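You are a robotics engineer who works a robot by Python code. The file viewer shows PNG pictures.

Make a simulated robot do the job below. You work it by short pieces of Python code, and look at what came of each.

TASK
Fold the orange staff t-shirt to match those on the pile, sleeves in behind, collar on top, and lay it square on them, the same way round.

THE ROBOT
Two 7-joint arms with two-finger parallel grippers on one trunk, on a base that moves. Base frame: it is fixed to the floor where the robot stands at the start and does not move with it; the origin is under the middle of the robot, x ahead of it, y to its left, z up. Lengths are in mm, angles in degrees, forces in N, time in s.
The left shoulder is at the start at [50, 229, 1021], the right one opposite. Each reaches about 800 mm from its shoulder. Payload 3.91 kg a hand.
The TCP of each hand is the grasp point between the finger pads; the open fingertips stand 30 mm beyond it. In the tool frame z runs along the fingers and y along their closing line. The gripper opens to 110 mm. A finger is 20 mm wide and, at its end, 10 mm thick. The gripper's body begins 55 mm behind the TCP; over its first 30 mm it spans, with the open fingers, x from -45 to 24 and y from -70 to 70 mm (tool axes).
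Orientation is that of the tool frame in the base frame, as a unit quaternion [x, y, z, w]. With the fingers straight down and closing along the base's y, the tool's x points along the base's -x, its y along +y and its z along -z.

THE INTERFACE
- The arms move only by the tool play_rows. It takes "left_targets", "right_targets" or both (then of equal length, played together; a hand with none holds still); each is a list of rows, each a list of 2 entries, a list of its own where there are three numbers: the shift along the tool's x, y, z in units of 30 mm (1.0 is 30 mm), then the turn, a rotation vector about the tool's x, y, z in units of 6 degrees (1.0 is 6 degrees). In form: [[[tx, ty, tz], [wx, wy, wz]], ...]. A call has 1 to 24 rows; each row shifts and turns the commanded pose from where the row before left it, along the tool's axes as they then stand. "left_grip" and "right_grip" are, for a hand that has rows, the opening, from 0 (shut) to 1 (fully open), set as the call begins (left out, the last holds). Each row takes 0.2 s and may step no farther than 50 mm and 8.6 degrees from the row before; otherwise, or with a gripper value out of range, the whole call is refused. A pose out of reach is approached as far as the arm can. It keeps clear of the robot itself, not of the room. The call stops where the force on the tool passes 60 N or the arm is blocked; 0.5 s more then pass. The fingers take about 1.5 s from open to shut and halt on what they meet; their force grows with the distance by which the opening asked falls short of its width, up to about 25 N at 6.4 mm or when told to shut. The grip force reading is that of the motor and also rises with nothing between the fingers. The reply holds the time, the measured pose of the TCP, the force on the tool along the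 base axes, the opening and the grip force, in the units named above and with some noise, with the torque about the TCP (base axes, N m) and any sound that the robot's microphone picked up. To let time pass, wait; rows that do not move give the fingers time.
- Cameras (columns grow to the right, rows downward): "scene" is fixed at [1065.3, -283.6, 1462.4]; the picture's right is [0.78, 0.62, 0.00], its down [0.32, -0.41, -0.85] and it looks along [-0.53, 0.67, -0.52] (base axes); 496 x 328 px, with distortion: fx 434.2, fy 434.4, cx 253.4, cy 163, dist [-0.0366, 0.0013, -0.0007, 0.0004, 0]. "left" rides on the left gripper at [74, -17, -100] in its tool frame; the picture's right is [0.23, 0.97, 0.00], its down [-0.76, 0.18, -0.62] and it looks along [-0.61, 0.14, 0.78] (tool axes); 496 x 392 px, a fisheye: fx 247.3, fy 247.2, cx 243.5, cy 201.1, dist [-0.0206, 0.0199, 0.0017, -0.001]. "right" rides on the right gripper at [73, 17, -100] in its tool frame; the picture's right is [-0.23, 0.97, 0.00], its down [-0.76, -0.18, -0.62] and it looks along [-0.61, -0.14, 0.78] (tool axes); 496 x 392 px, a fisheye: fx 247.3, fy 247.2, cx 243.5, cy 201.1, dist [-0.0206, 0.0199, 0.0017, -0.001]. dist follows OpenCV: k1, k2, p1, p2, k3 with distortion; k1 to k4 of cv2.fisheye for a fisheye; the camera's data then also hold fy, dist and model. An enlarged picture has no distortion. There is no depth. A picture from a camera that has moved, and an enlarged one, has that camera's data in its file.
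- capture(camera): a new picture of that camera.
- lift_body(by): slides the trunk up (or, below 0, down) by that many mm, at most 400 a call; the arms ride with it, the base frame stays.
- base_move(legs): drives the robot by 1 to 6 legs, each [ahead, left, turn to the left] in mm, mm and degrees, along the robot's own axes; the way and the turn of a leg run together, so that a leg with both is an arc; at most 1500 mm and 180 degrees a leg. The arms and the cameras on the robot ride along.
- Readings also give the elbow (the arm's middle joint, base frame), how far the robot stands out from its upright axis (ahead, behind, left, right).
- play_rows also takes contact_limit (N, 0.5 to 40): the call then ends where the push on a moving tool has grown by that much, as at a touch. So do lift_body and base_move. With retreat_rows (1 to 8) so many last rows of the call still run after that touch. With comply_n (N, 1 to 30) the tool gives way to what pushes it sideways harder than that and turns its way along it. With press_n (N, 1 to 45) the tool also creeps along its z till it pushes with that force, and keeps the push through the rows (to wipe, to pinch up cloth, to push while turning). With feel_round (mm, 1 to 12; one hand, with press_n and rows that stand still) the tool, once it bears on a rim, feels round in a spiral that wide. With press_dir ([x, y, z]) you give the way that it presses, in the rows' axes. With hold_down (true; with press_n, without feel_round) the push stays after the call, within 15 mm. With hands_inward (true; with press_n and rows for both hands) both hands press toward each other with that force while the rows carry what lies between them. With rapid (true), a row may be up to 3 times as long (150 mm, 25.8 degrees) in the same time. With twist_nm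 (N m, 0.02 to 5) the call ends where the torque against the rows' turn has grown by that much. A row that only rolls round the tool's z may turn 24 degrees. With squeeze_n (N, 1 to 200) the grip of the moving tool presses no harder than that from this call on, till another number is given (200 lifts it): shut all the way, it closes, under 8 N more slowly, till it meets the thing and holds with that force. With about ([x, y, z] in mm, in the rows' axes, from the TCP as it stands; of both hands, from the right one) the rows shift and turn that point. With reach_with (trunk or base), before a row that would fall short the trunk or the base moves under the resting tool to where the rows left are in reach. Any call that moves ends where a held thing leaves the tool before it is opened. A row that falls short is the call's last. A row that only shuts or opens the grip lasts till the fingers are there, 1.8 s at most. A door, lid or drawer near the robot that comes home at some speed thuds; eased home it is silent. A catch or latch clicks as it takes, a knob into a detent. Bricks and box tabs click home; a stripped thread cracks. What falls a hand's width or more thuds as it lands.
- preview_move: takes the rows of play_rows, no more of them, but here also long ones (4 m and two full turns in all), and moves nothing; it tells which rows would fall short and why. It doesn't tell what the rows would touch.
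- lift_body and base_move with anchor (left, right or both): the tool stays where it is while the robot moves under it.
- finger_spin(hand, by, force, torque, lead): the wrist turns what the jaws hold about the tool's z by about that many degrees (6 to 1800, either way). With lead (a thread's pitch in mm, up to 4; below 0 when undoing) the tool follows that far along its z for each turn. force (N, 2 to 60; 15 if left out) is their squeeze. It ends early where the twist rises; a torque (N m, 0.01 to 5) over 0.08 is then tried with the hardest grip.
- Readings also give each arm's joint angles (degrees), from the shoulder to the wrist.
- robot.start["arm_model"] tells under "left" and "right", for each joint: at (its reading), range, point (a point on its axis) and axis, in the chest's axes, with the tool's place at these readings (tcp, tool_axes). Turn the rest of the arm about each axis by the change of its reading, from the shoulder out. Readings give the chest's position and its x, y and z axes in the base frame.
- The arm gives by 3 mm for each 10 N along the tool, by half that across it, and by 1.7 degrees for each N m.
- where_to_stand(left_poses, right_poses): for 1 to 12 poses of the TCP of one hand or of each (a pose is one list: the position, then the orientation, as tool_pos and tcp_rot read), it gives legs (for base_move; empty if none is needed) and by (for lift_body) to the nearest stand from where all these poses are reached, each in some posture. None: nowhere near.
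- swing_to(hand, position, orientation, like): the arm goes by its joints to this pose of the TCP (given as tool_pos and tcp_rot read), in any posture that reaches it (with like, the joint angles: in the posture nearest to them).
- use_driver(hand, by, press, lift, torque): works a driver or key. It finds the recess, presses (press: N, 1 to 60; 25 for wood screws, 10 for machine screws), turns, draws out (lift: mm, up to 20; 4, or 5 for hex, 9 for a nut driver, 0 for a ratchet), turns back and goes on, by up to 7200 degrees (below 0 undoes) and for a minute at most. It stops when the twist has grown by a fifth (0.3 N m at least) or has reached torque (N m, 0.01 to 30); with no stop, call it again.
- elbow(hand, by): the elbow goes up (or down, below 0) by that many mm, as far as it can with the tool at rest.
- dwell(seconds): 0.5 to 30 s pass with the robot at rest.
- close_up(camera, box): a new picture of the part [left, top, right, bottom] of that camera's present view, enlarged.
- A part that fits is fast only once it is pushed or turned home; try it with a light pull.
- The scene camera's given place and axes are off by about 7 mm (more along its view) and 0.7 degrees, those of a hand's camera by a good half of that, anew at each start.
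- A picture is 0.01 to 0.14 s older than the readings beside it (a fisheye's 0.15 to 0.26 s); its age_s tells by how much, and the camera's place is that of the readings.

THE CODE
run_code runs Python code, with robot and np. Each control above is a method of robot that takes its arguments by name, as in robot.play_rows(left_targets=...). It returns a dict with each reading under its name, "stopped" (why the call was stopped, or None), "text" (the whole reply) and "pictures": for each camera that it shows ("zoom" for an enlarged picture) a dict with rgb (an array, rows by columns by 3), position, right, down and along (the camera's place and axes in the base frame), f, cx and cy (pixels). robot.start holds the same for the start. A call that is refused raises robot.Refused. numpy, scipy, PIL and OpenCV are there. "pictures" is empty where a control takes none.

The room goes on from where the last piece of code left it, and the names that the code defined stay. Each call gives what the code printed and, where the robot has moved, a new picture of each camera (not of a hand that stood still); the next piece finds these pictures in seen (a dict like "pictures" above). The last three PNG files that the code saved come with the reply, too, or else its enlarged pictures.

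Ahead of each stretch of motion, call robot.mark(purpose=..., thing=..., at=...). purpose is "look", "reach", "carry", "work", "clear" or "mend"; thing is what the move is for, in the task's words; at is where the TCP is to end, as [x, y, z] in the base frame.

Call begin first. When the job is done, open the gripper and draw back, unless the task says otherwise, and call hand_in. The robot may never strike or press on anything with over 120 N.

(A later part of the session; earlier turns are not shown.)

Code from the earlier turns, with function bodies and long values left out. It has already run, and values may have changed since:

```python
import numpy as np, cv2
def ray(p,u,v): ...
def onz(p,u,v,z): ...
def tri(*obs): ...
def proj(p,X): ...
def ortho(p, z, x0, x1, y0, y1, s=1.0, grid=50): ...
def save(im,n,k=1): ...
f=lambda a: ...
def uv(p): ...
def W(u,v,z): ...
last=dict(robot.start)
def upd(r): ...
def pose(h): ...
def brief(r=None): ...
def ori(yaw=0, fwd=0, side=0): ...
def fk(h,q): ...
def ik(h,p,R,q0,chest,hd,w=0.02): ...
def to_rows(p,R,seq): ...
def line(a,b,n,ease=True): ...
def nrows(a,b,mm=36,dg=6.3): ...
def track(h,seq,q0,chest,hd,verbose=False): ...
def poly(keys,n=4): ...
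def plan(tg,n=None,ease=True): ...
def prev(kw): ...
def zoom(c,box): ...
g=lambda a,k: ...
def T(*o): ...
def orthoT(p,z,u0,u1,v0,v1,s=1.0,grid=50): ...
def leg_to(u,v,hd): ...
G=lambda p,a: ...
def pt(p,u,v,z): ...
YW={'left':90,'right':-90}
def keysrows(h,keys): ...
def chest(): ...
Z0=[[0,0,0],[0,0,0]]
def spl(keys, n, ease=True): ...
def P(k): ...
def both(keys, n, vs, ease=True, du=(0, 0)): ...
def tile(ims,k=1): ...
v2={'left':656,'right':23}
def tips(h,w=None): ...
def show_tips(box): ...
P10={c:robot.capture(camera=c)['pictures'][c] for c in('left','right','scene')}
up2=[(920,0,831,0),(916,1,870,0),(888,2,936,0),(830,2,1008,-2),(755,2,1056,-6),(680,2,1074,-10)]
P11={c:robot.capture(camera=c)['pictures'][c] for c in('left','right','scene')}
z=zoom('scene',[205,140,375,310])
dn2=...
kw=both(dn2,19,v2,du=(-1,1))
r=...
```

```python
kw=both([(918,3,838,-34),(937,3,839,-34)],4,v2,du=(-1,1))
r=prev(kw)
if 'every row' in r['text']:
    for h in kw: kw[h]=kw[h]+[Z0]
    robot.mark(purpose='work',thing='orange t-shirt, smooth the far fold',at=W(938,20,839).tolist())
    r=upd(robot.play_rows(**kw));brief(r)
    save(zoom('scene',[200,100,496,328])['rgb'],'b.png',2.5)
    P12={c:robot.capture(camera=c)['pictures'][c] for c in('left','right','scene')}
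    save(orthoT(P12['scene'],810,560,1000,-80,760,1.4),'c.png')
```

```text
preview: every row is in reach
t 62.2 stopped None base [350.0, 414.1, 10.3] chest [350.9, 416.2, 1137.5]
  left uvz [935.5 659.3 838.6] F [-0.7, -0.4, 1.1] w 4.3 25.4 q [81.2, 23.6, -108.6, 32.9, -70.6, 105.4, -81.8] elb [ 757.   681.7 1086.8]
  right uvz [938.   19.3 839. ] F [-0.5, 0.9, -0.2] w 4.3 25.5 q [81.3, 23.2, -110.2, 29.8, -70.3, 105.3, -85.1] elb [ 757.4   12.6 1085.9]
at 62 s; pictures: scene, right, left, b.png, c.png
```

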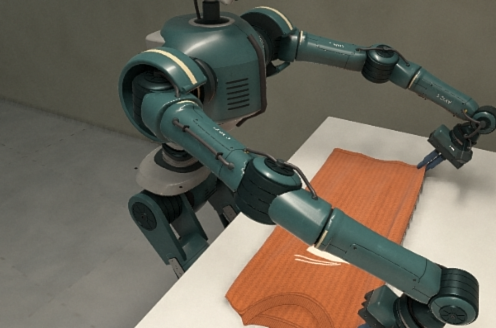

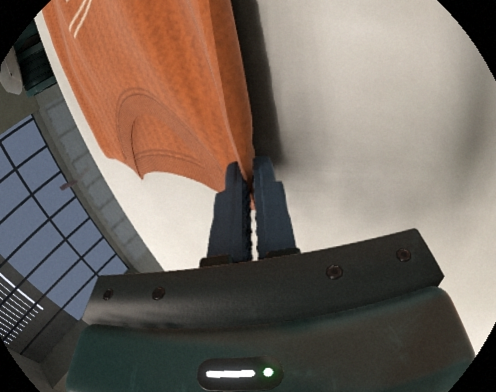

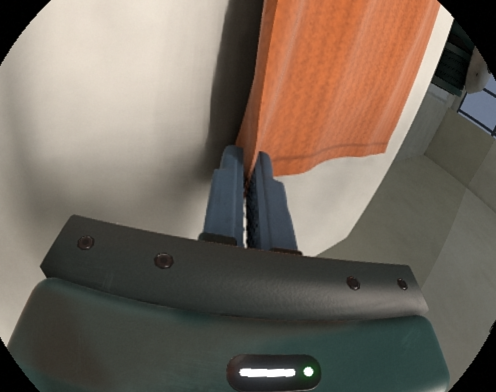

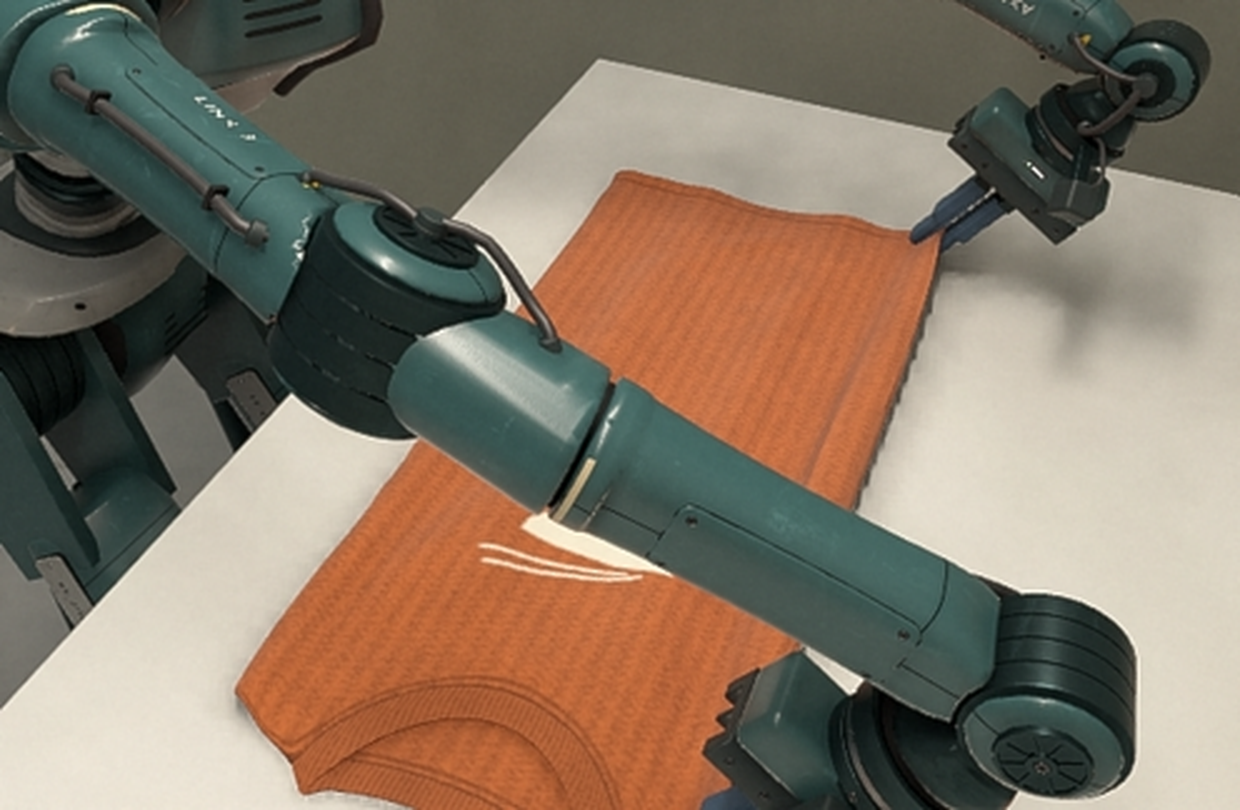

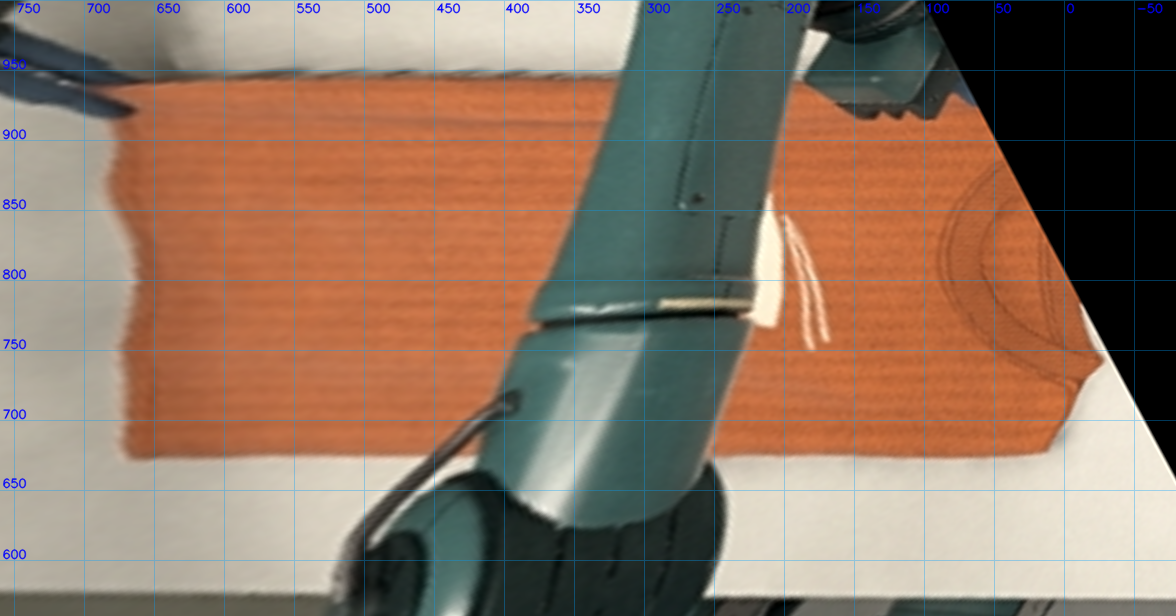

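```python
def paths(keys,n,ease=True):
    return {h+'_targets':to_rows(*pose(h),[P(k) for k in spl(keys[h],n,ease)]) for h in keys}
kw=both([(937,3,839,-34),(948,3,858,-31),(953,3,885,-25)],4,v2,du=(-1,1))
k2={'right':[(954,20,885,-90,-25,0),(945,70,935,-105,-15,0),(925,220,950,-150,-4,0),(918,332,925,-180,0,0)],
    'left':[(952,659,885,90,-25,0),(915,630,935,105,-15,0),(770,460,950,150,-4,0),(692,332,925,180,0,0)]}
t={h+'_targets':keysrows(h,[P(k) for k in spl(k2[h],8)]+[P(k2[h][-1][:2]+(830,)+k2[h][-1][3:])]) for h in k2};r=prev(t)
r2=prev(kw)
if 'every row' in r['text'] and 'every row' in r2['text']:
    robot.mark(purpose='clear',thing='orange t-shirt, far fold',at=W(954,20,885).tolist())
    for h in kw: kw[h]=[[[0,0,-0.03],[0,0,0]]]*3+kw[h]
    r=upd(robot.play_rows(**kw,left_grip=0.25,right_grip=0.25));brief(r)
    P13={c:robot.capture(camera=c)['pictures'][c] for c in('left','right','scene')}
    save(zoom('scene',[200,100,496,328])['rgb'],'b.png',2.5)
```

```text
preview: every row is in reach
preview: every row is in reach
t 64.8 stopped None base [350.1, 414.1, 10.3] chest [350.9, 416.2, 1137.5]
  left uvz [953.5 658.8 887.5] F [-0.8, 0.5, 0.7] w 27.3 0.2 q [88.8, 30.7, -106.9, 47.1, -72.2, 100.7, -75.0] elb [ 746.   717.1 1126. ]
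  right uvz [955.8  20.2 886.7] F [0.0, 0.1, -0.2] w 27.3 0.0 q [88.8, 29.9, -108.5, 43.2, -71.4, 101.2, -78.3] elb [ 747.3  -20.8 1124.9]
at 65 s; pictures: scene, right, left, b.png
```

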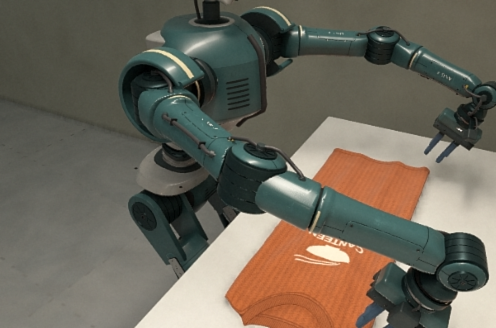

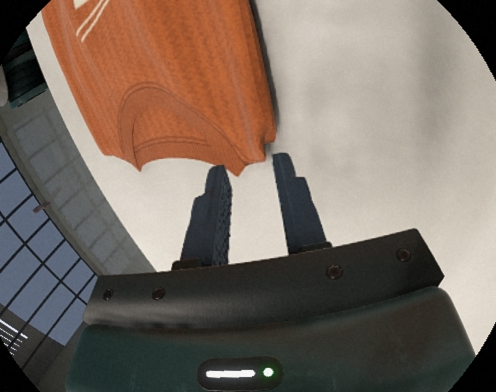

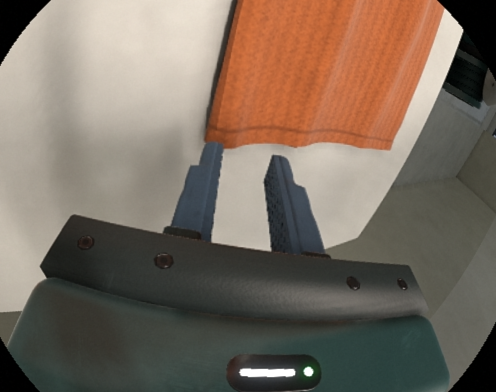

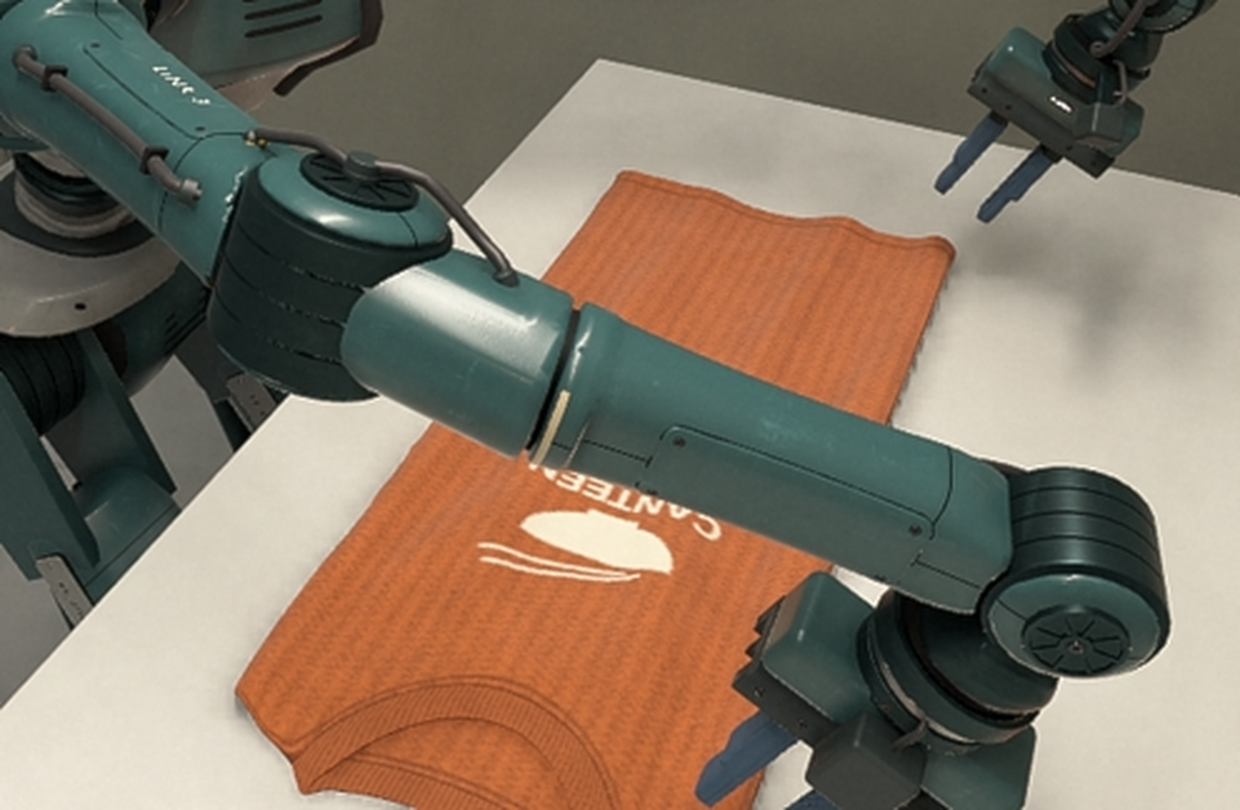

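```python
print('neck tips',uv(onz(P13['right'],140,171,803)),uv(onz(P13['right'],240,177,806)),'hem',uv(onz(P13['left'],391,149,808)),uv(onz(P13['left'],207,141,808)),uv(onz(P13['left'],298,147,805)))
def pair(uc,vc,z,ang,half,fwd=0):
    # ang 0: hands on a line along u (right hand far); ang -90: along v (right hand on the right)
    d=np.array([np.cos(np.radians(ang)),np.sin(np.radians(ang))])*half
    return {'right':(uc+d[0],vc+d[1],z,-180+ang,fwd,0),'left':(uc-d[0],vc-d[1],z,180+ang,fwd,0)}
seq=[(pair(805,332,830,0,113),(419,346,1137)),(pair(805,332,970,0,113),(419,346,1277)),(pair(805,332,1180,0,113),(419,346,1277)),(pair(790,335,1240,-30,113),(419,346,1277)),(pair(770,340,1255,-60,113),(419,346,1277)),(pair(740,346,1255,-90,113),(419,346,1277)),
(pair(650,-483,1250,-90,113),(350,-483,1277)),(pair(655,-483,1215,-90,113,-5),(350,-483,1277)),(pair(760,-483,1130,-90,113,-15),(350,-483,1277)),(pair(860,-483,1040,-90,113,-20),(450,-483,1277)),(pair(860,-483,1040,-90,113,-20),(450,-483,1137)),(pair(960,-483,935,-90,113,-25),(450,-483,1137)),(pair(1005,-483,895,-90,113,-25),(450,-483,1137)),(pair(1005,-483,895,-90,113,-30),(470,-483,1137)),(pair(1005,-483,895,-90,113,-35),(490,-483,1160))]
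for h in YW:
    q=np.array(last[h+'_joint angles'])
    for k in spl(k2[h],6): q,e=ik(h,*P(k),q,W(419,346,1137),10.3,0.05)
    for pr,c in seq:
        q,e=ik(h,*P(pr[h]),q,W(*c),10.3,0.05);print(h,np.round(pr[h]),c,int(e),q.round())
```

```text
neck tips [744.7 -32.8 803. ] [900.6 -30.8 806. ] hem [667.5 666.9 808. ] [945.7 668.9 808. ] [849.3 675.4 805. ]
left [692. 332. 830. 180.   0.   0.] (419, 346, 1137) 0 [  92.    7. -115.  118. -100.   67.  113.]
left [692. 332. 970. 180.   0.   0.] (419, 346, 1277) 0 [  92.    7. -115.  118. -100.   67.  113.]
left [ 692.  332. 1180.  180.    0.    0.] (419, 346, 1277) 0 [111.  13. -88. 119. -69.  86. 106.]
left [ 692.  392. 1240.  150.    0.    0.] (419, 346, 1277) 0 [111.  24. -77. 123. -62.  97.  72.]
left [ 714.  438. 1255.  120.    0.    0.] (419, 346, 1277) 0 [106.  32. -71. 123. -63. 105.  37.]
left [ 740.  459. 1255.   90.    0.    0.] (419, 346, 1277) 0 [101.  35. -67. 120. -66. 110.   1.]
left [ 650. -370. 1250.   90.    0.    0.] (350, -483, 1277) 0 [101.  36. -66. 124. -64. 109.   5.]
left [ 655. -370. 1215.   90.   -5.    0.] (350, -483, 1277) 0 [ 96.  37. -69. 124. -67. 107.   3.]
left [ 760. -370. 1130.   90.  -15.    0.] (350, -483, 1277) 0 [ 86.  32. -79.  99. -77. 105. -20.]
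left [ 860. -370. 1040.   90.  -20.    0.] (450, -483, 1277) 0 [ 78.  31. -84.  94. -83.  99. -26.]
left [ 860. -370. 1040.   90.  -20.    0.] (450, -483, 1137) 0 [ 91.  30. -77.  93. -69. 112. -20.]
left [ 960. -370.  935.   90.  -25.    0.] (450, -483, 1137) 0 [ 84.  16. -85.  58. -79. 109. -46.]
left [1005. -370.  895.   90.  -25.    0.] (450, -483, 1137) 0 [ 83.   3. -88.  29. -83. 107. -63.]
left [1005. -370.  895.   90.  -30.    0.] (470, -483, 1137) 0 [ 82.   5. -88.  33. -81. 110. -60.]
left [1005. -370.  895.   90.  -35.    0.] (490, -483, 1160) 0 [ 79.   5. -88.  34. -80. 112. -59.]
right [ 918.  332.  830. -180.    0.    0.] (419, 346, 1137) 0 [  91.    8. -115.   74.  -82.   67.   64.]
right [ 918.  332.  970. -180.    0.    0.] (419, 346, 1277) 0 [  91.    8. -115.   74.  -82.   67.   64.]
right [ 918.  332. 1180. -180.    0.    0.] (419, 346, 1277) 0 [ 110.   11. -103.   76.  -69.   87.   62.]
right [ 888.  278. 1240. -210.    0.    0.] (419, 346, 1277) 0 [ 120.   21. -104.   86.  -62.   90.   91.]
right [ 826.  242. 1255. -240.    0.    0.] (419, 346, 1277) 0 [ 130.   30. -108.  102.  -56.   87.  125.]
right [ 740.  233. 1255. -270.    0.    0.] (419, 346, 1277) 0 [ 141.   36. -112.  120.  -49.   81.  163.]
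right [ 650. -596. 1250. -270.    0.    0.] (350, -483, 1277) 0 [ 143.   36. -111.  124.  -48.   80.  166.]
right [ 655. -596. 1215. -270.   -5.    0.] (350, -483, 1277) 0 [ 137.   35. -114.  124.  -50.   77.  165.]
right [ 760. -596. 1130. -270.  -15.    0.] (350, -483, 1277) 0 [ 118.   27. -120.   99.  -53.   79.  148.]
right [ 860. -596. 1040. -270.  -20.    0.] (450, -483, 1277) 0 [ 107.   24. -124.   94.  -56.   73.  145.]
right [ 860. -596. 1040. -270.  -20.    0.] (450, -483, 1137) 0 [ 121.   26. -117.   93.  -46.   89.  145.]
right [ 960. -596.  935. -270.  -25.    0.] (450, -483, 1137) 0 [ 101.   12. -121.   58.  -50.   93.  127.]
right [1005. -596.  895. -270.  -25.    0.] (450, -483, 1137) 0 [  91.    1. -122.   29.  -51.   99.  114.]
right [1005. -596.  895. -270.  -30.    0.] (470, -483, 1137) 0 [  91.    2. -121.   33.  -49.  102.  116.]
right [1005. -596.  895. -270.  -35.    0.] (490, -483, 1160) 0 [  88.    3. -122.   33.  -48.  103.  116.]
at 65 s; pictures: none, as the robot has not moved
```

```python
k2={'right':[(955,20,887,-90,-25,0),(945,70,935,-105,-15,0),(927,220,945,-150,-4,0),(921,332,900,-180,0,0)],
    'left':[(953,659,887,90,-25,0),(915,630,935,105,-15,0),(770,460,945,150,-4,0),(689,332,900,180,0,0)]}
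kw=paths(k2,19);r=prev(kw)
if 'every row' in r['text']:
    for h in kw: kw[h]=kw[h]+[Z0]
    robot.mark(purpose='reach',thing='orange t-shirt, both edges at half length',at=W(921,332,833).tolist())
    r=upd(robot.play_rows(**kw,left_grip=0.66,right_grip=0.66));brief(r)
    P14={c:robot.capture(camera=c)['pictures'][c] for c in('left','right','scene')}
    a=orthoT(P14['right'],806,600,1000,100,560,1.6);b=orthoT(P14['left'],806,600,1000,100,560,1.6)
    save(np.hstack([b,a]),'a.png');save(orthoT(P14['scene'],808,560,1000,-80,760,1.4),'c.png')
```

```text
preview: every row is in reach
t 69.0 stopped None base [350.0, 414.1, 10.3] chest [350.6, 416.0, 1138.3]
  left uvz [689.5 331.8 900.1] F [0.1, 0.2, 0.0] w 72.9 0.0 q [101.8, 8.2, -108.8, 121.7, -88.7, 69.5, 111.3] elb [ 773.8  600.2 1194.9]
  right uvz [922.4 332.1 900.8] F [-0.3, 0.2, 0.3] w 72.9 0.0 q [99.2, 9.5, -112.8, 76.8, -75.5, 71.5, 63.3] elb [ 775.6   84.8 1180. ]
at 69 s; pictures: scene, right, left, a.png, c.png
```

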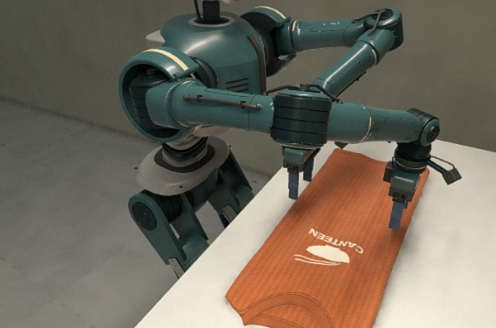

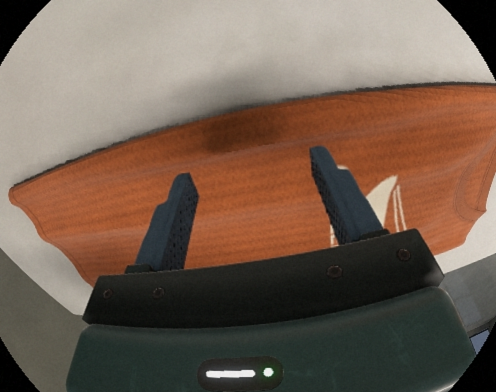

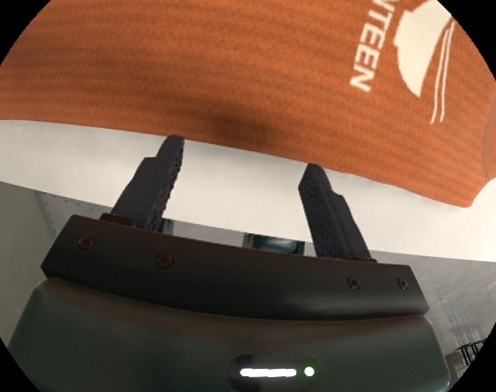

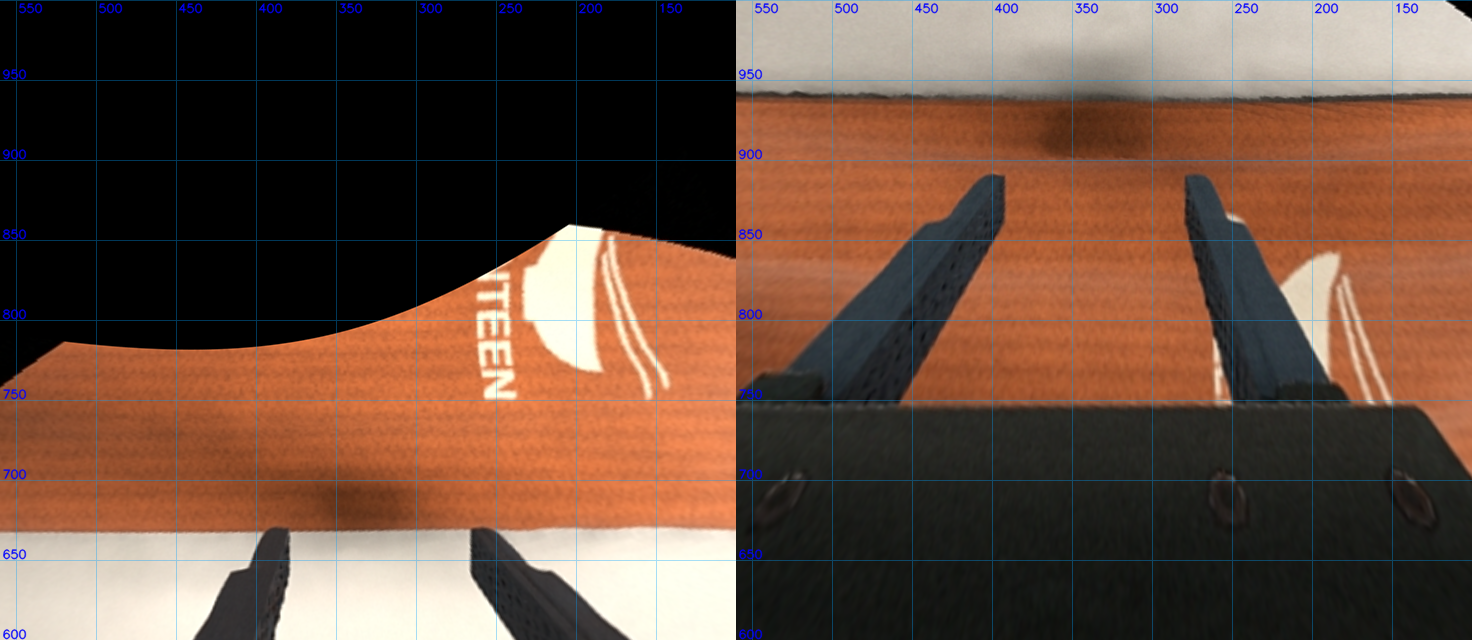

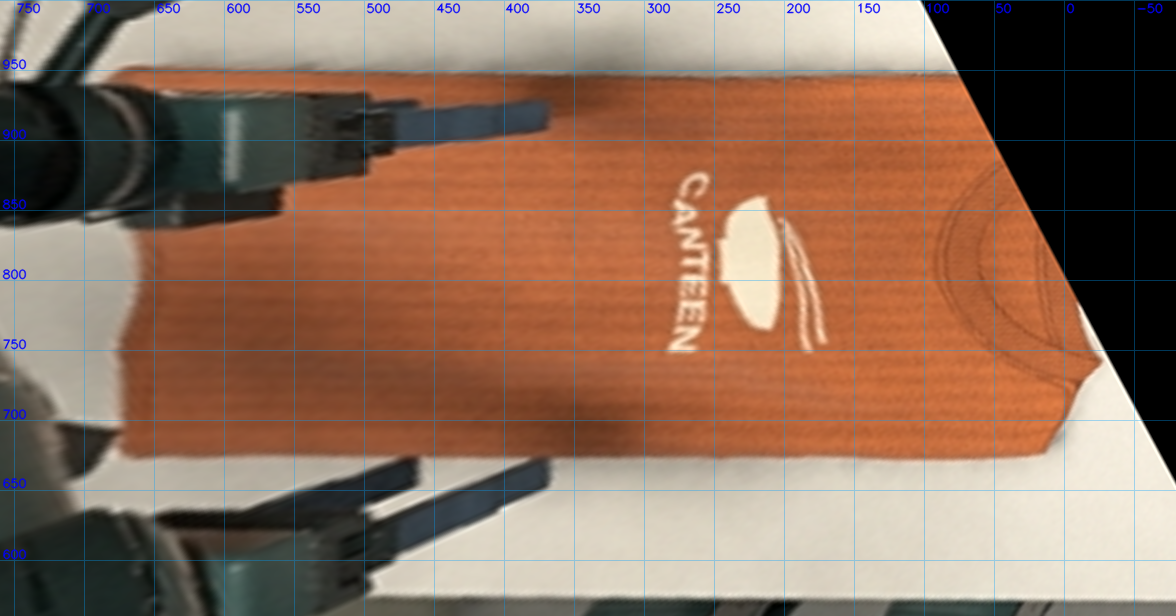

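```python
robot.mark(purpose='reach',thing='orange t-shirt, both edges at half length',at=W(922,332,833).tolist())
r=upd(robot.play_rows(**plan({'right':P((922,332,844,-180,0,0)),'left':P((689,332,844,180,0,0))},n=3)))
r=upd(robot.play_rows(left_targets=[Z0]*9,right_targets=[Z0]*9,press_n=8.5));brief(r)
if min(r['left_force'][2],r['right_force'][2])>6.5:
    robot.mark(purpose='work',thing='orange t-shirt, pinch at half length',at=W(922,332,833).tolist())
    r=upd(robot.play_rows(left_targets=[Z0]*6,right_targets=[Z0]*6,press_n=8.5,left_grip=0,right_grip=0,squeeze_n=7.8));brief(r)
a=zoom('right',[150,60,350,260])['rgb'];b=zoom('left',[150,60,350,260])['rgb']
save(np.hstack([a,b]),'a.png',1.4)
save(zoom('scene',[200,130,460,328])['rgb'],'b.png',2.5)
```

```text
t 72.0 stopped None base [350.0, 414.0, 10.3] chest [349.6, 415.9, 1138.2]
  left uvz [688.6 331.3 833.5] F [0.0, 2.2, 8.0] w 72.9 0.1 q [94.2, 5.7, -116.5, 118.4, -99.4, 64.9, 114.1] elb [ 779.9  588.1 1152. ]
  right uvz [922.1 331.7 834.1] F [-0.2, -1.5, 7.8] w 72.9 0.1 q [92.3, 7.4, -116.1, 73.2, -80.0, 66.0, 63.3] elb [ 778.6   95.2 1142. ]
t 78.2 stopped None base [350.1, 414.1, 10.3] chest [349.6, 415.9, 1138.1]
  left uvz [688.6 331.4 833.5] F [0.1, -0.9, 9.1] w 11.7 6.4 q [94.1, 5.7, -116.4, 118.5, -99.8, 65.1, 114.2] elb [ 779.9  589.  1152. ]
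  right uvz [921.9 332.3 834.1] F [0.0, 0.9, 8.0] w 12.1 6.4 q [92.2, 7.4, -115.9, 73.2, -80.1, 66.1, 63.2] elb [ 778.7   95.3 1141.1]
at 78 s; pictures: scene, right, left, a.png, b.png
```

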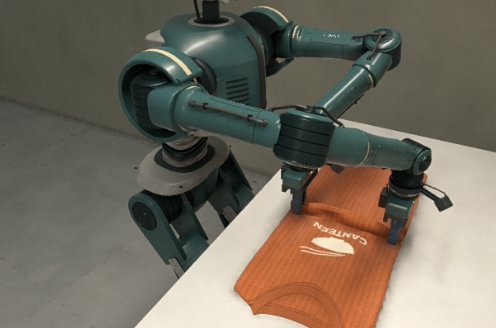

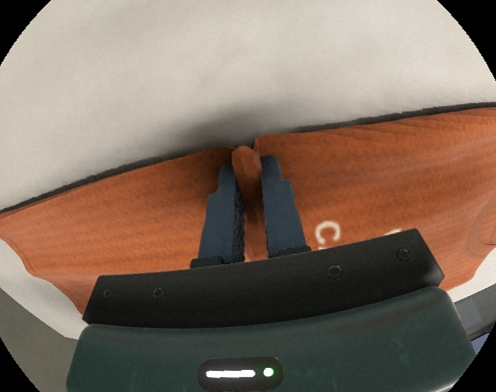

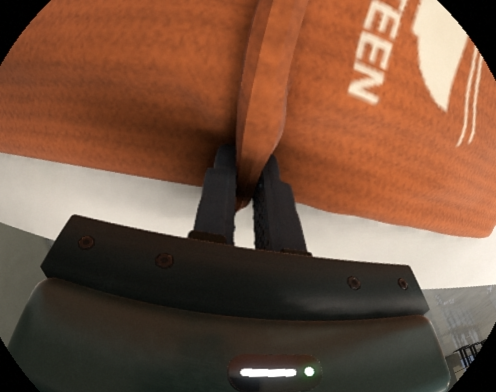

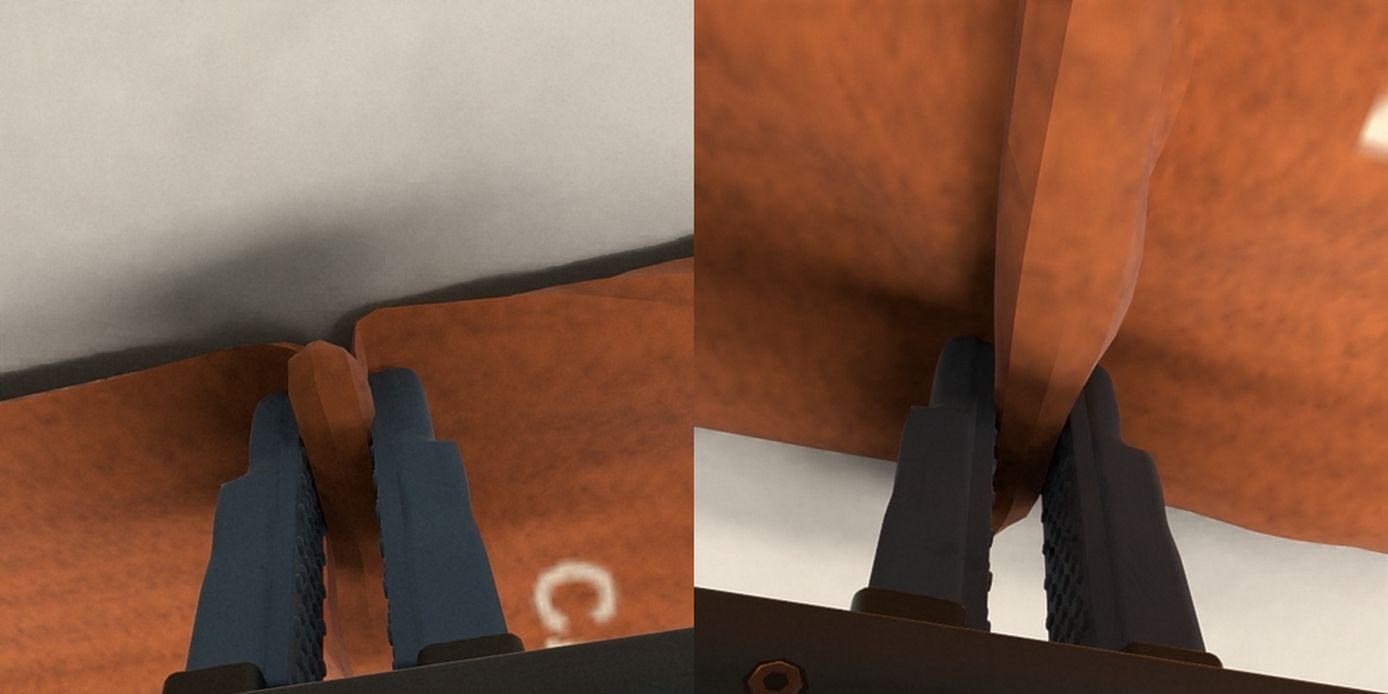

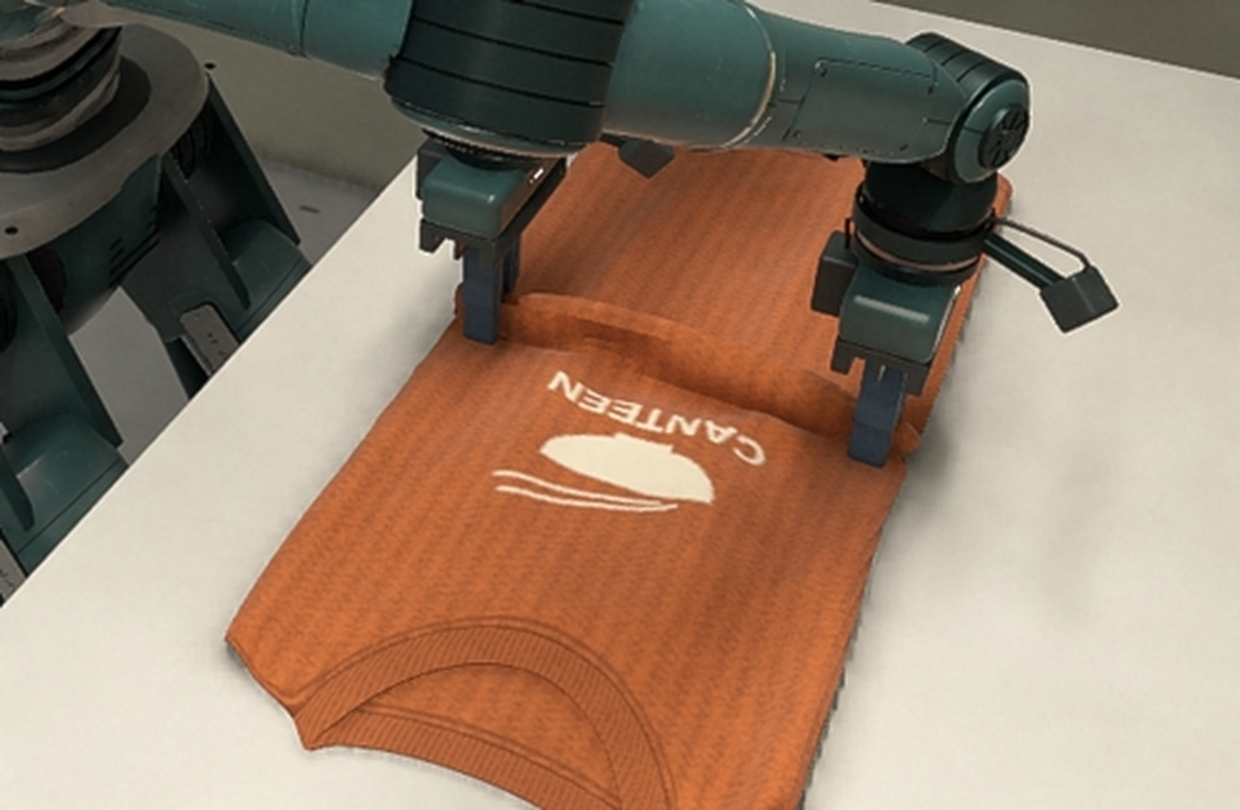

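```python
k3={'right':[(922,332,834,-180,0,0),(923,332,900,-180,0,0),(923,332,1055,-180,0,0)],'left':[(688.6,331.5,834,180,0,0),(688,332,900,180,0,0),(688,332,1055,180,0,0)]}
kw=paths(k3,12);r=prev(kw)
if 'every row' in r['text']:
    for h in kw: kw[h]=[Z0]*2+kw[h]
    robot.mark(purpose='work',thing='orange t-shirt, fold in half',at=W(923,332,1190).tolist())
    r=upd(robot.play_rows(**kw,left_grip=0,right_grip=0,squeeze_n=200));brief(r)
    m1=zoom('scene',[200,60,460,328])
    if r['stopped'] is None and min(r['left_gripper_width'],r['right_gripper_width'])>6:
        r=upd(robot.lift_body(by=135));brief(r)
    save(tile([m1['rgb'],zoom('scene',[200,30,460,298])['rgb']]),'b.png',1.6)
```

```text
preview: every row is in reach
t 81.5 stopped None base [350.0, 414.1, 10.3] chest [350.9, 416.1, 1137.3]
  left uvz [ 689.3  332.3 1052. ] F [0.2, 0.1, -0.3] w 7.4 23.3 q [114.9, 13.1, -89.6, 118.8, -65.5, 83.8, 104.5] elb [ 748.   626.2 1266. ]
  right uvz [ 924.5  332.  1050.8] F [-0.4, 0.3, -0.5] w 7.8 15.5 q [111.3, 9.9, -103.3, 72.5, -66.9, 88.2, 59.8] elb [ 758.2   82.8 1244.8]
t 84.6 stopped the arm was blocked (the scanner: something stands in the trunk's way); the commanded pose is now the measured one base [350.1, 414.1, 10.3] chest [350.7, 416.1, 1239.0]
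  left uvz [ 689.3  331.7 1156. ] F [0.1, 0.2, -0.8] w 7.4 22.8 q [115.2, 13.0, -89.4, 118.5, -65.1, 84.0, 104.4] elb [ 746.8  625.3 1369.1]
  right uvz [ 924.6  332.2 1154.5] F [-0.2, 0.2, -0.4] w 7.8 15.8 q [112.1, 9.7, -104.2, 72.4, -65.9, 87.8, 59.5] elb [ 757.2   84.  1349.9]
at 85 s; pictures: scene, right, left, b.png
```

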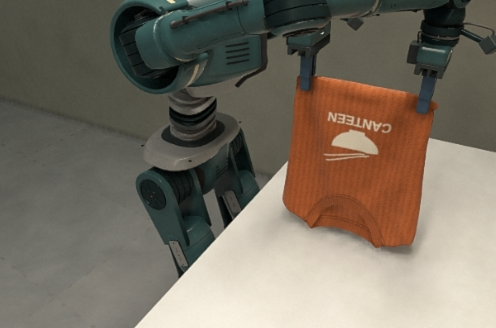

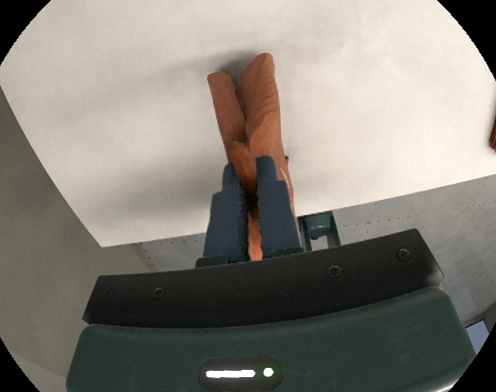

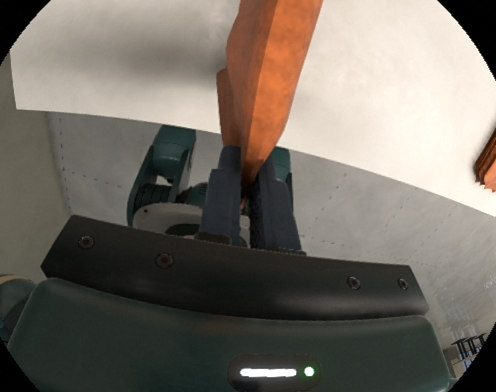

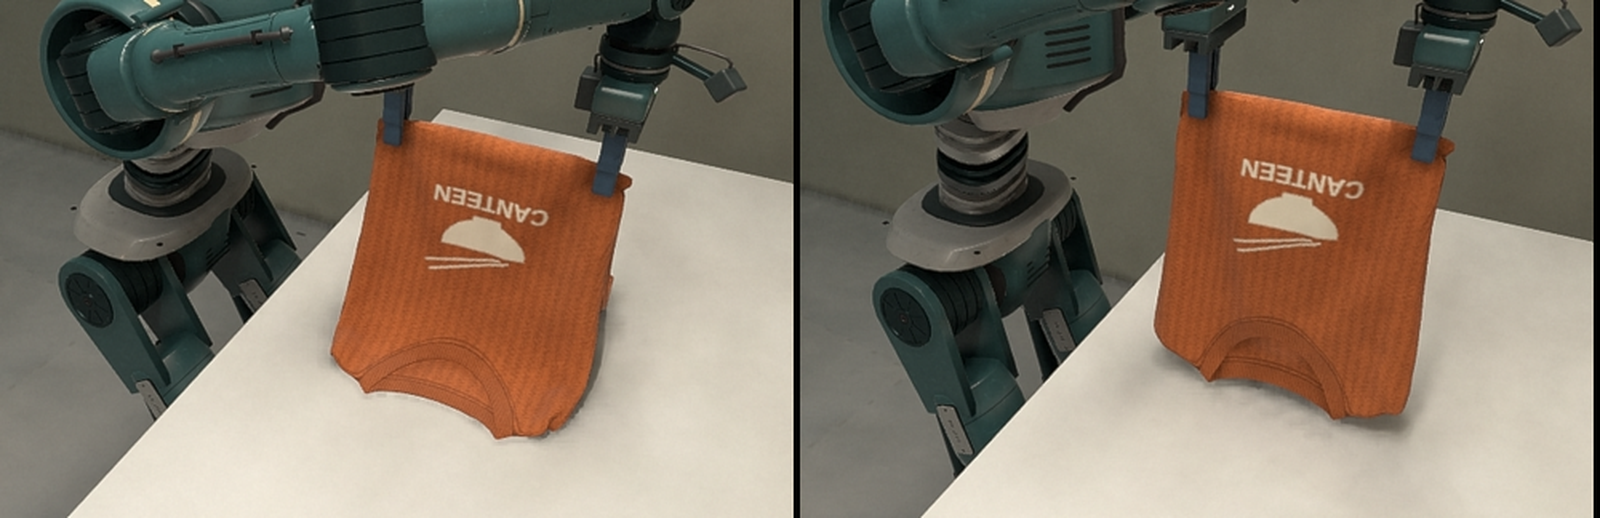

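```python
print(last['text'])
P15={c:robot.capture(camera=c)['pictures'][c] for c in('left','right','scene')}
s=zoom('scene',[115,110,295,300]);l=zoom('left',[110,100,310,260])
ims=[]
for p in(s,l):
    im=cv2.resize(p['rgb'],None,fx=2,fy=2,interpolation=cv2.INTER_CUBIC)
    for side in(-150,150):
        for z in(500,600,700,780,860):
            for x in(0,50,100,150,200):
                q=(proj(p,W(419+x,346+side,z))*2).astype(int);cv2.circle(im,tuple(q),3,(255,0,0) if z==780 else (255,255,0),-1)
    ims.append(im)
save(ims[0],'a.png');save(ims[1],'b.png')
save(tile([zoom('right',[190,40,320,170])['rgb'],zoom('scene',[270,70,450,260])['rgb']]),'c.png',1.6)
```

```text
time_s: 84.6
left_tool_pos: [618.9, 449.6, 1156.0]
left_tcp_rot: [0.996, 0.09, -0.003, -0.001]
left_force: [0.1, 0.2, -0.8]
left_torque: [0.0, 0.03, -0.01]
left_gripper_width: 7.4
left_gripper_force: 22.8
left_joint angles: [115.2, 13.0, -89.4, 118.5, -65.1, 84.0, 104.4]
left_elbow: [623.0, 748.8, 1369.1]
right_tool_pos: [850.3, 492.2, 1154.5]
right_tcp_rot: [0.996, 0.088, -0.004, 0.002]
right_force: [-0.2, 0.2, -0.4]
right_torque: [-0.03, -0.01, 0.0]
right_gripper_width: 7.8
right_gripper_force: 15.8
right_joint angles: [112.1, 9.7, -104.2, 72.4, -65.9, 87.8, 59.5]
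right_elbow: [730.0, 218.0, 1349.9]
trunk travel left (down, up): [-462.0, 41.0]
robot x, y, heading: [350.1, 414.1, 10.3]
stands out: [600.0, 300.0, 330.0, 330.0]
chest position: [350.7, 416.1, 1239.0]
chest axes: [[0.984, 0.1781, 0.0], [-0.1781, 0.984, 0.0], [0.0, 0.0, 1.0]]
stops so far: 1
stopped: the arm was blocked (the scanner: something stands in the trunk's way); the commanded pose is now the measured one
at 85 s; pictures: a.png, b.png, c.png
```

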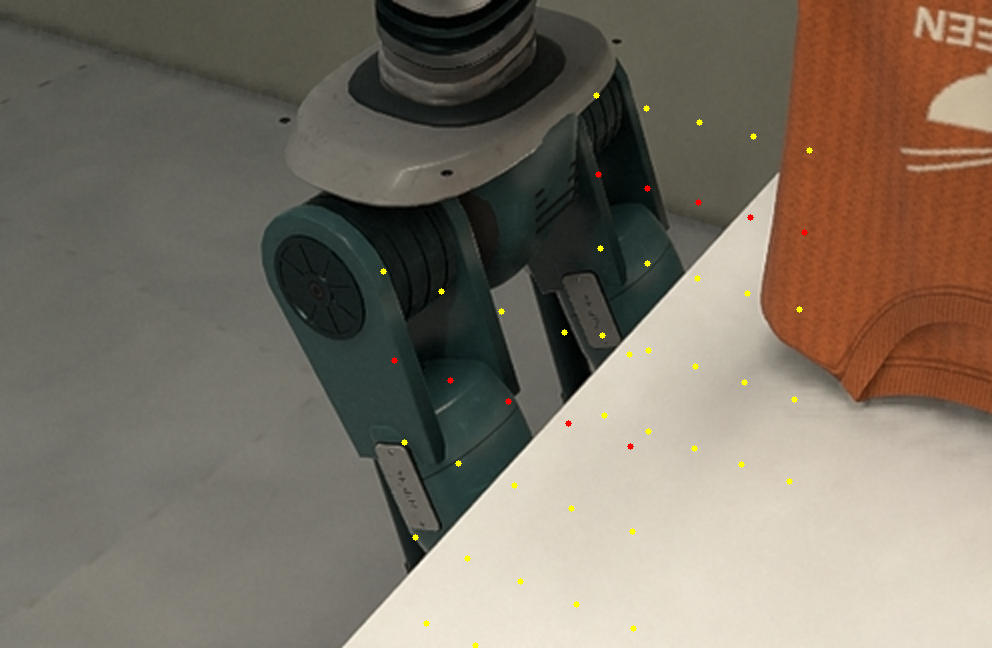

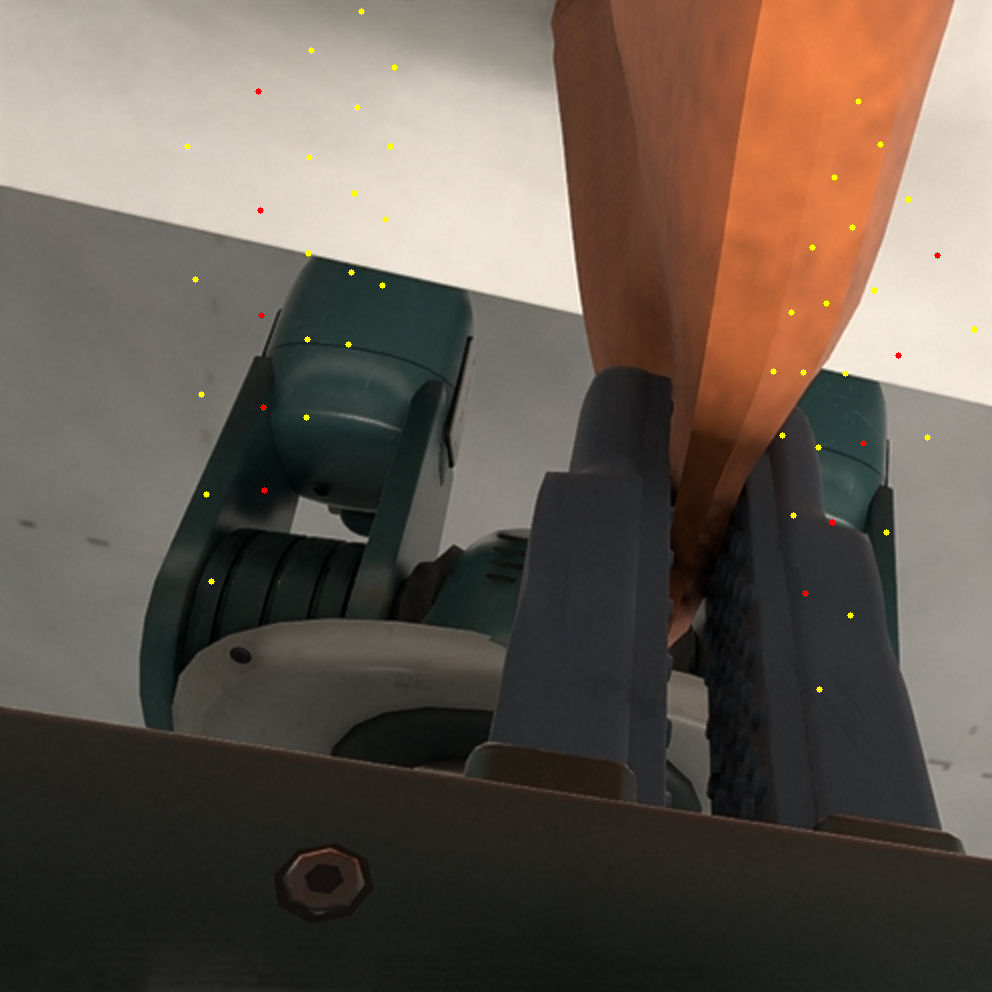

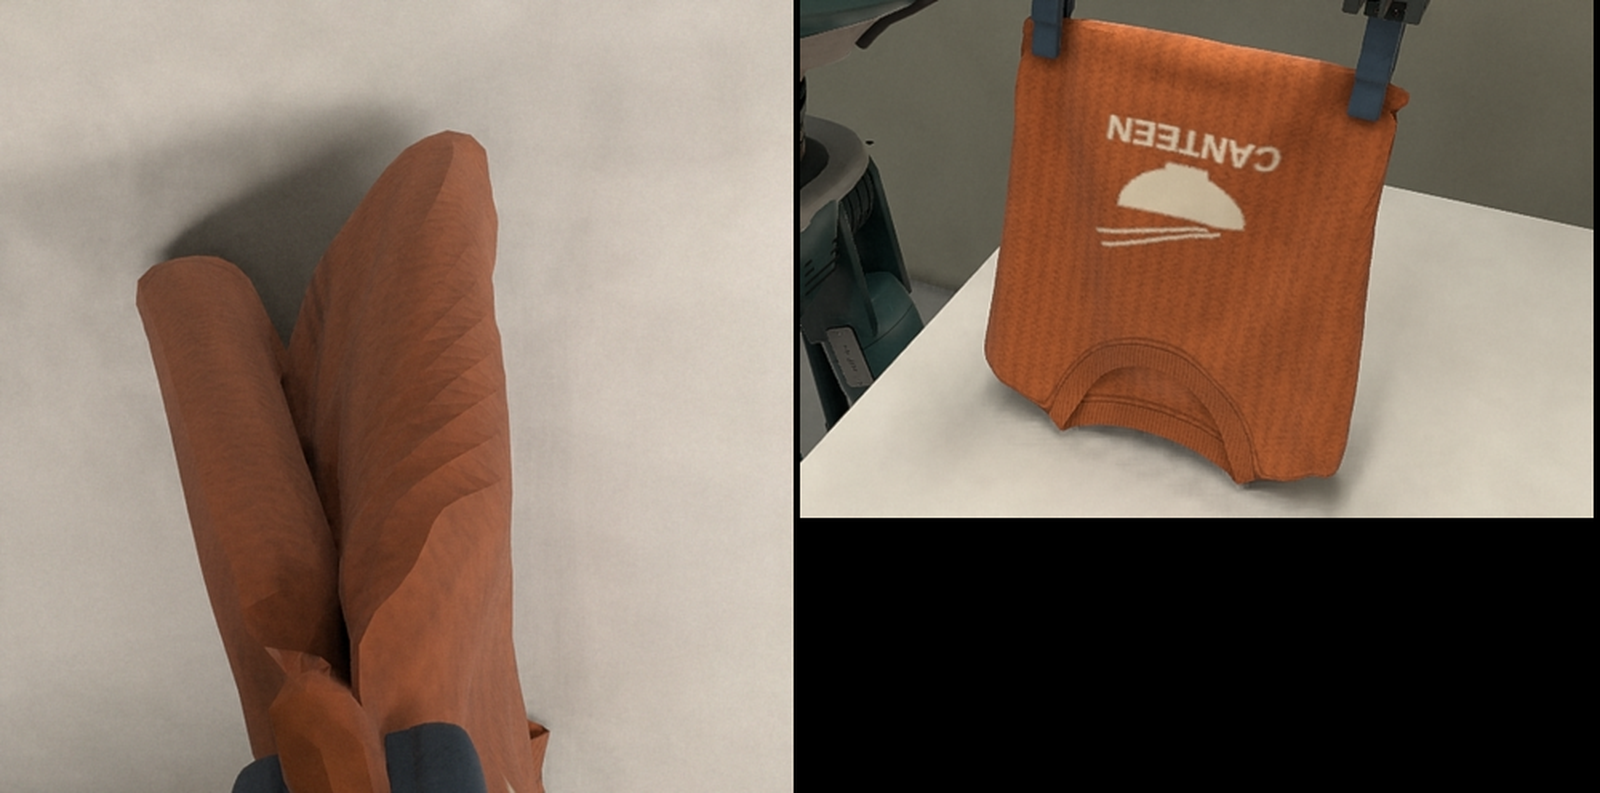

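```python
def pl(k): p,R=P(k);return p.tolist()+R.as_quat().tolist()
for tilt,ue in((-35,1005),(-25,1005),(-15,995),(0,985)):
    pr=pair(ue,-483,897,-90,117,tilt)
    r=robot.where_to_stand(left_poses=[pl(pr['left'])],right_poses=[pl(pr['right'])]);print(tilt,r['text'])
def reach_ok(ub,vb,hdg,zc,tilt,ue):
    pr=pair(ue,-483,897,-90,117,tilt);o=[]
    for h,q0 in(('left',[83,3,-88,35,-83,107,-63]),('right',[91,1,-122,35,-51,99,114])):
        q,e=ik(h,*P(pr[h]),np.array(q0,float),W(ub,vb,zc),10.3+hdg,0.05);o.append((int(e),int(q[3]),int(q[5])))
    return o
for ub,vb,hg in((420,-400,-3),(440,-370,-5),(440,-400,-3),(460,-370,-5)):
    for tilt,ue in((-25,1000),(-15,995),(-5,988)):
        print(ub,vb,hg,tilt,reach_ok(ub,vb,hg,1120,tilt,ue),round(np.hypot(610-ub,650+vb)))
```

```text
-35 legs: None
by: None
-25 legs: None
by: None
-15 legs: None
by: None
0 legs: None
by: None
420 -400 -3 -25 [(14, 7, 106), (10, 7, 106)] 314
420 -400 -3 -15 [(0, 33, 99), (0, 38, 90)] 314
420 -400 -3 -5 [(0, 55, 92), (0, 59, 76)] 314
440 -370 -5 -25 [(1, 9, 107), (1, 10, 107)] 328
440 -370 -5 -15 [(0, 44, 98), (0, 46, 88)] 328
440 -370 -5 -5 [(0, 62, 92), (0, 65, 75)] 328
440 -400 -3 -25 [(0, 12, 108), (0, 23, 103)] 302
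440 -400 -3 -15 [(0, 46, 99), (0, 50, 86)] 302
440 -400 -3 -5 [(0, 63, 92), (0, 67, 74)] 302
460 -370 -5 -25 [(0, 34, 106), (0, 35, 99)] 318
460 -370 -5 -15 [(0, 54, 98), (0, 56, 85)] 318
460 -370 -5 -5 [(0, 69, 92), (0, 72, 73)] 318
at 85 s; pictures: scene
```

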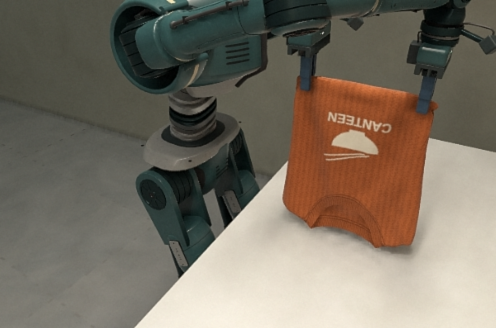

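```python
for vc in(346,0,-483):
  for tilt,ue in((-35,1005),(-25,1005),(-15,995),(0,985),(0,900)):
    pr=pair(ue,vc,897,-90,117,tilt)
    r=robot.where_to_stand(left_poses=[pl(pr['left'])],right_poses=[pl(pr['right'])]);print(vc,tilt,ue,r['text'].replace('\n',' '))
```

```text
346 -35 1005 legs: None by: None
346 -25 1005 legs: None by: None
346 -15 995 legs: None by: None
346 0 985 legs: [] by: -100.0
346 0 900 legs: [] by: 0.0
0 -35 1005 legs: None by: None
0 -25 1005 legs: None by: None
0 -15 995 legs: None by: None
0 0 985 legs: [[0.0, -300.0, 0.0]] by: -100.0
0 0 900 legs: [[0.0, -375.0, 0.0]] by: -100.0
-483 -35 1005 legs: None by: None
-483 -25 1005 legs: None by: None
-483 -15 995 legs: None by: None
-483 0 985 legs: None by: None
-483 0 900 legs: [[0.0, -600.0, 0.0]] by: -100.0
at 85 s; pictures: scene
```

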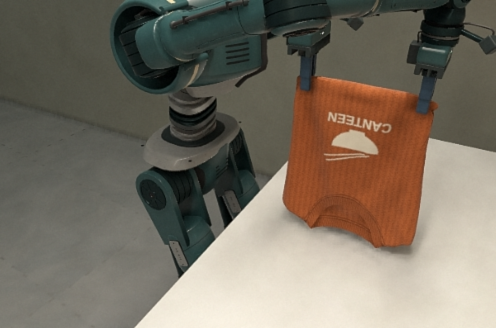

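```python
HALF=117.5
def pairpath(keys,n,ease=True):
    # keys: (uc,vc,z,ang,fwd)
    K=spl([(k[0],k[1],k[2],k[3],k[4],0) for k in keys],n,ease)
    return {h+'_targets':to_rows(*pose(h),[P(pair(k[0],k[1],k[2],k[3],HALF,k[4])[h]) for k in K]) for h in YW}
kw=pairpath([(807,332,1155,0,0),(805,330,1190,-3,0),(790,305,1235,-35,0),(752,252,1250,-85,0)],20);r=prev(kw)
if 'every row' in r['text']:
    robot.mark(purpose='carry',thing='orange t-shirt, to the pile',at=W(762,135,1250).tolist())
    r=upd(robot.play_rows(**kw,left_grip=0,right_grip=0));brief(r)
    save(zoom('scene',[170,0,496,328])['rgb'],'b.png',2)
```

```text
preview: every row is in reach
t 89.7 stopped None base [350.1, 414.1, 10.3] chest [350.7, 416.1, 1241.5]
  left uvz [ 741.7  369.4 1249.6] F [0.0, 0.0, -0.6] w 7.0 22.5 q [116.0, 20.0, -79.3, 107.0, -60.2, 100.4, 7.3] elb [ 735.4  663.3 1375.9]
  right uvz [ 761.5  134.8 1249.3] F [-0.3, 0.4, -0.5] w 7.4 15.3 q [143.2, 51.9, -112.9, 117.0, -53.2, 94.9, 144.9] elb [ 598. -115. 1402.]
at 90 s; pictures: scene, right, left, b.png
```

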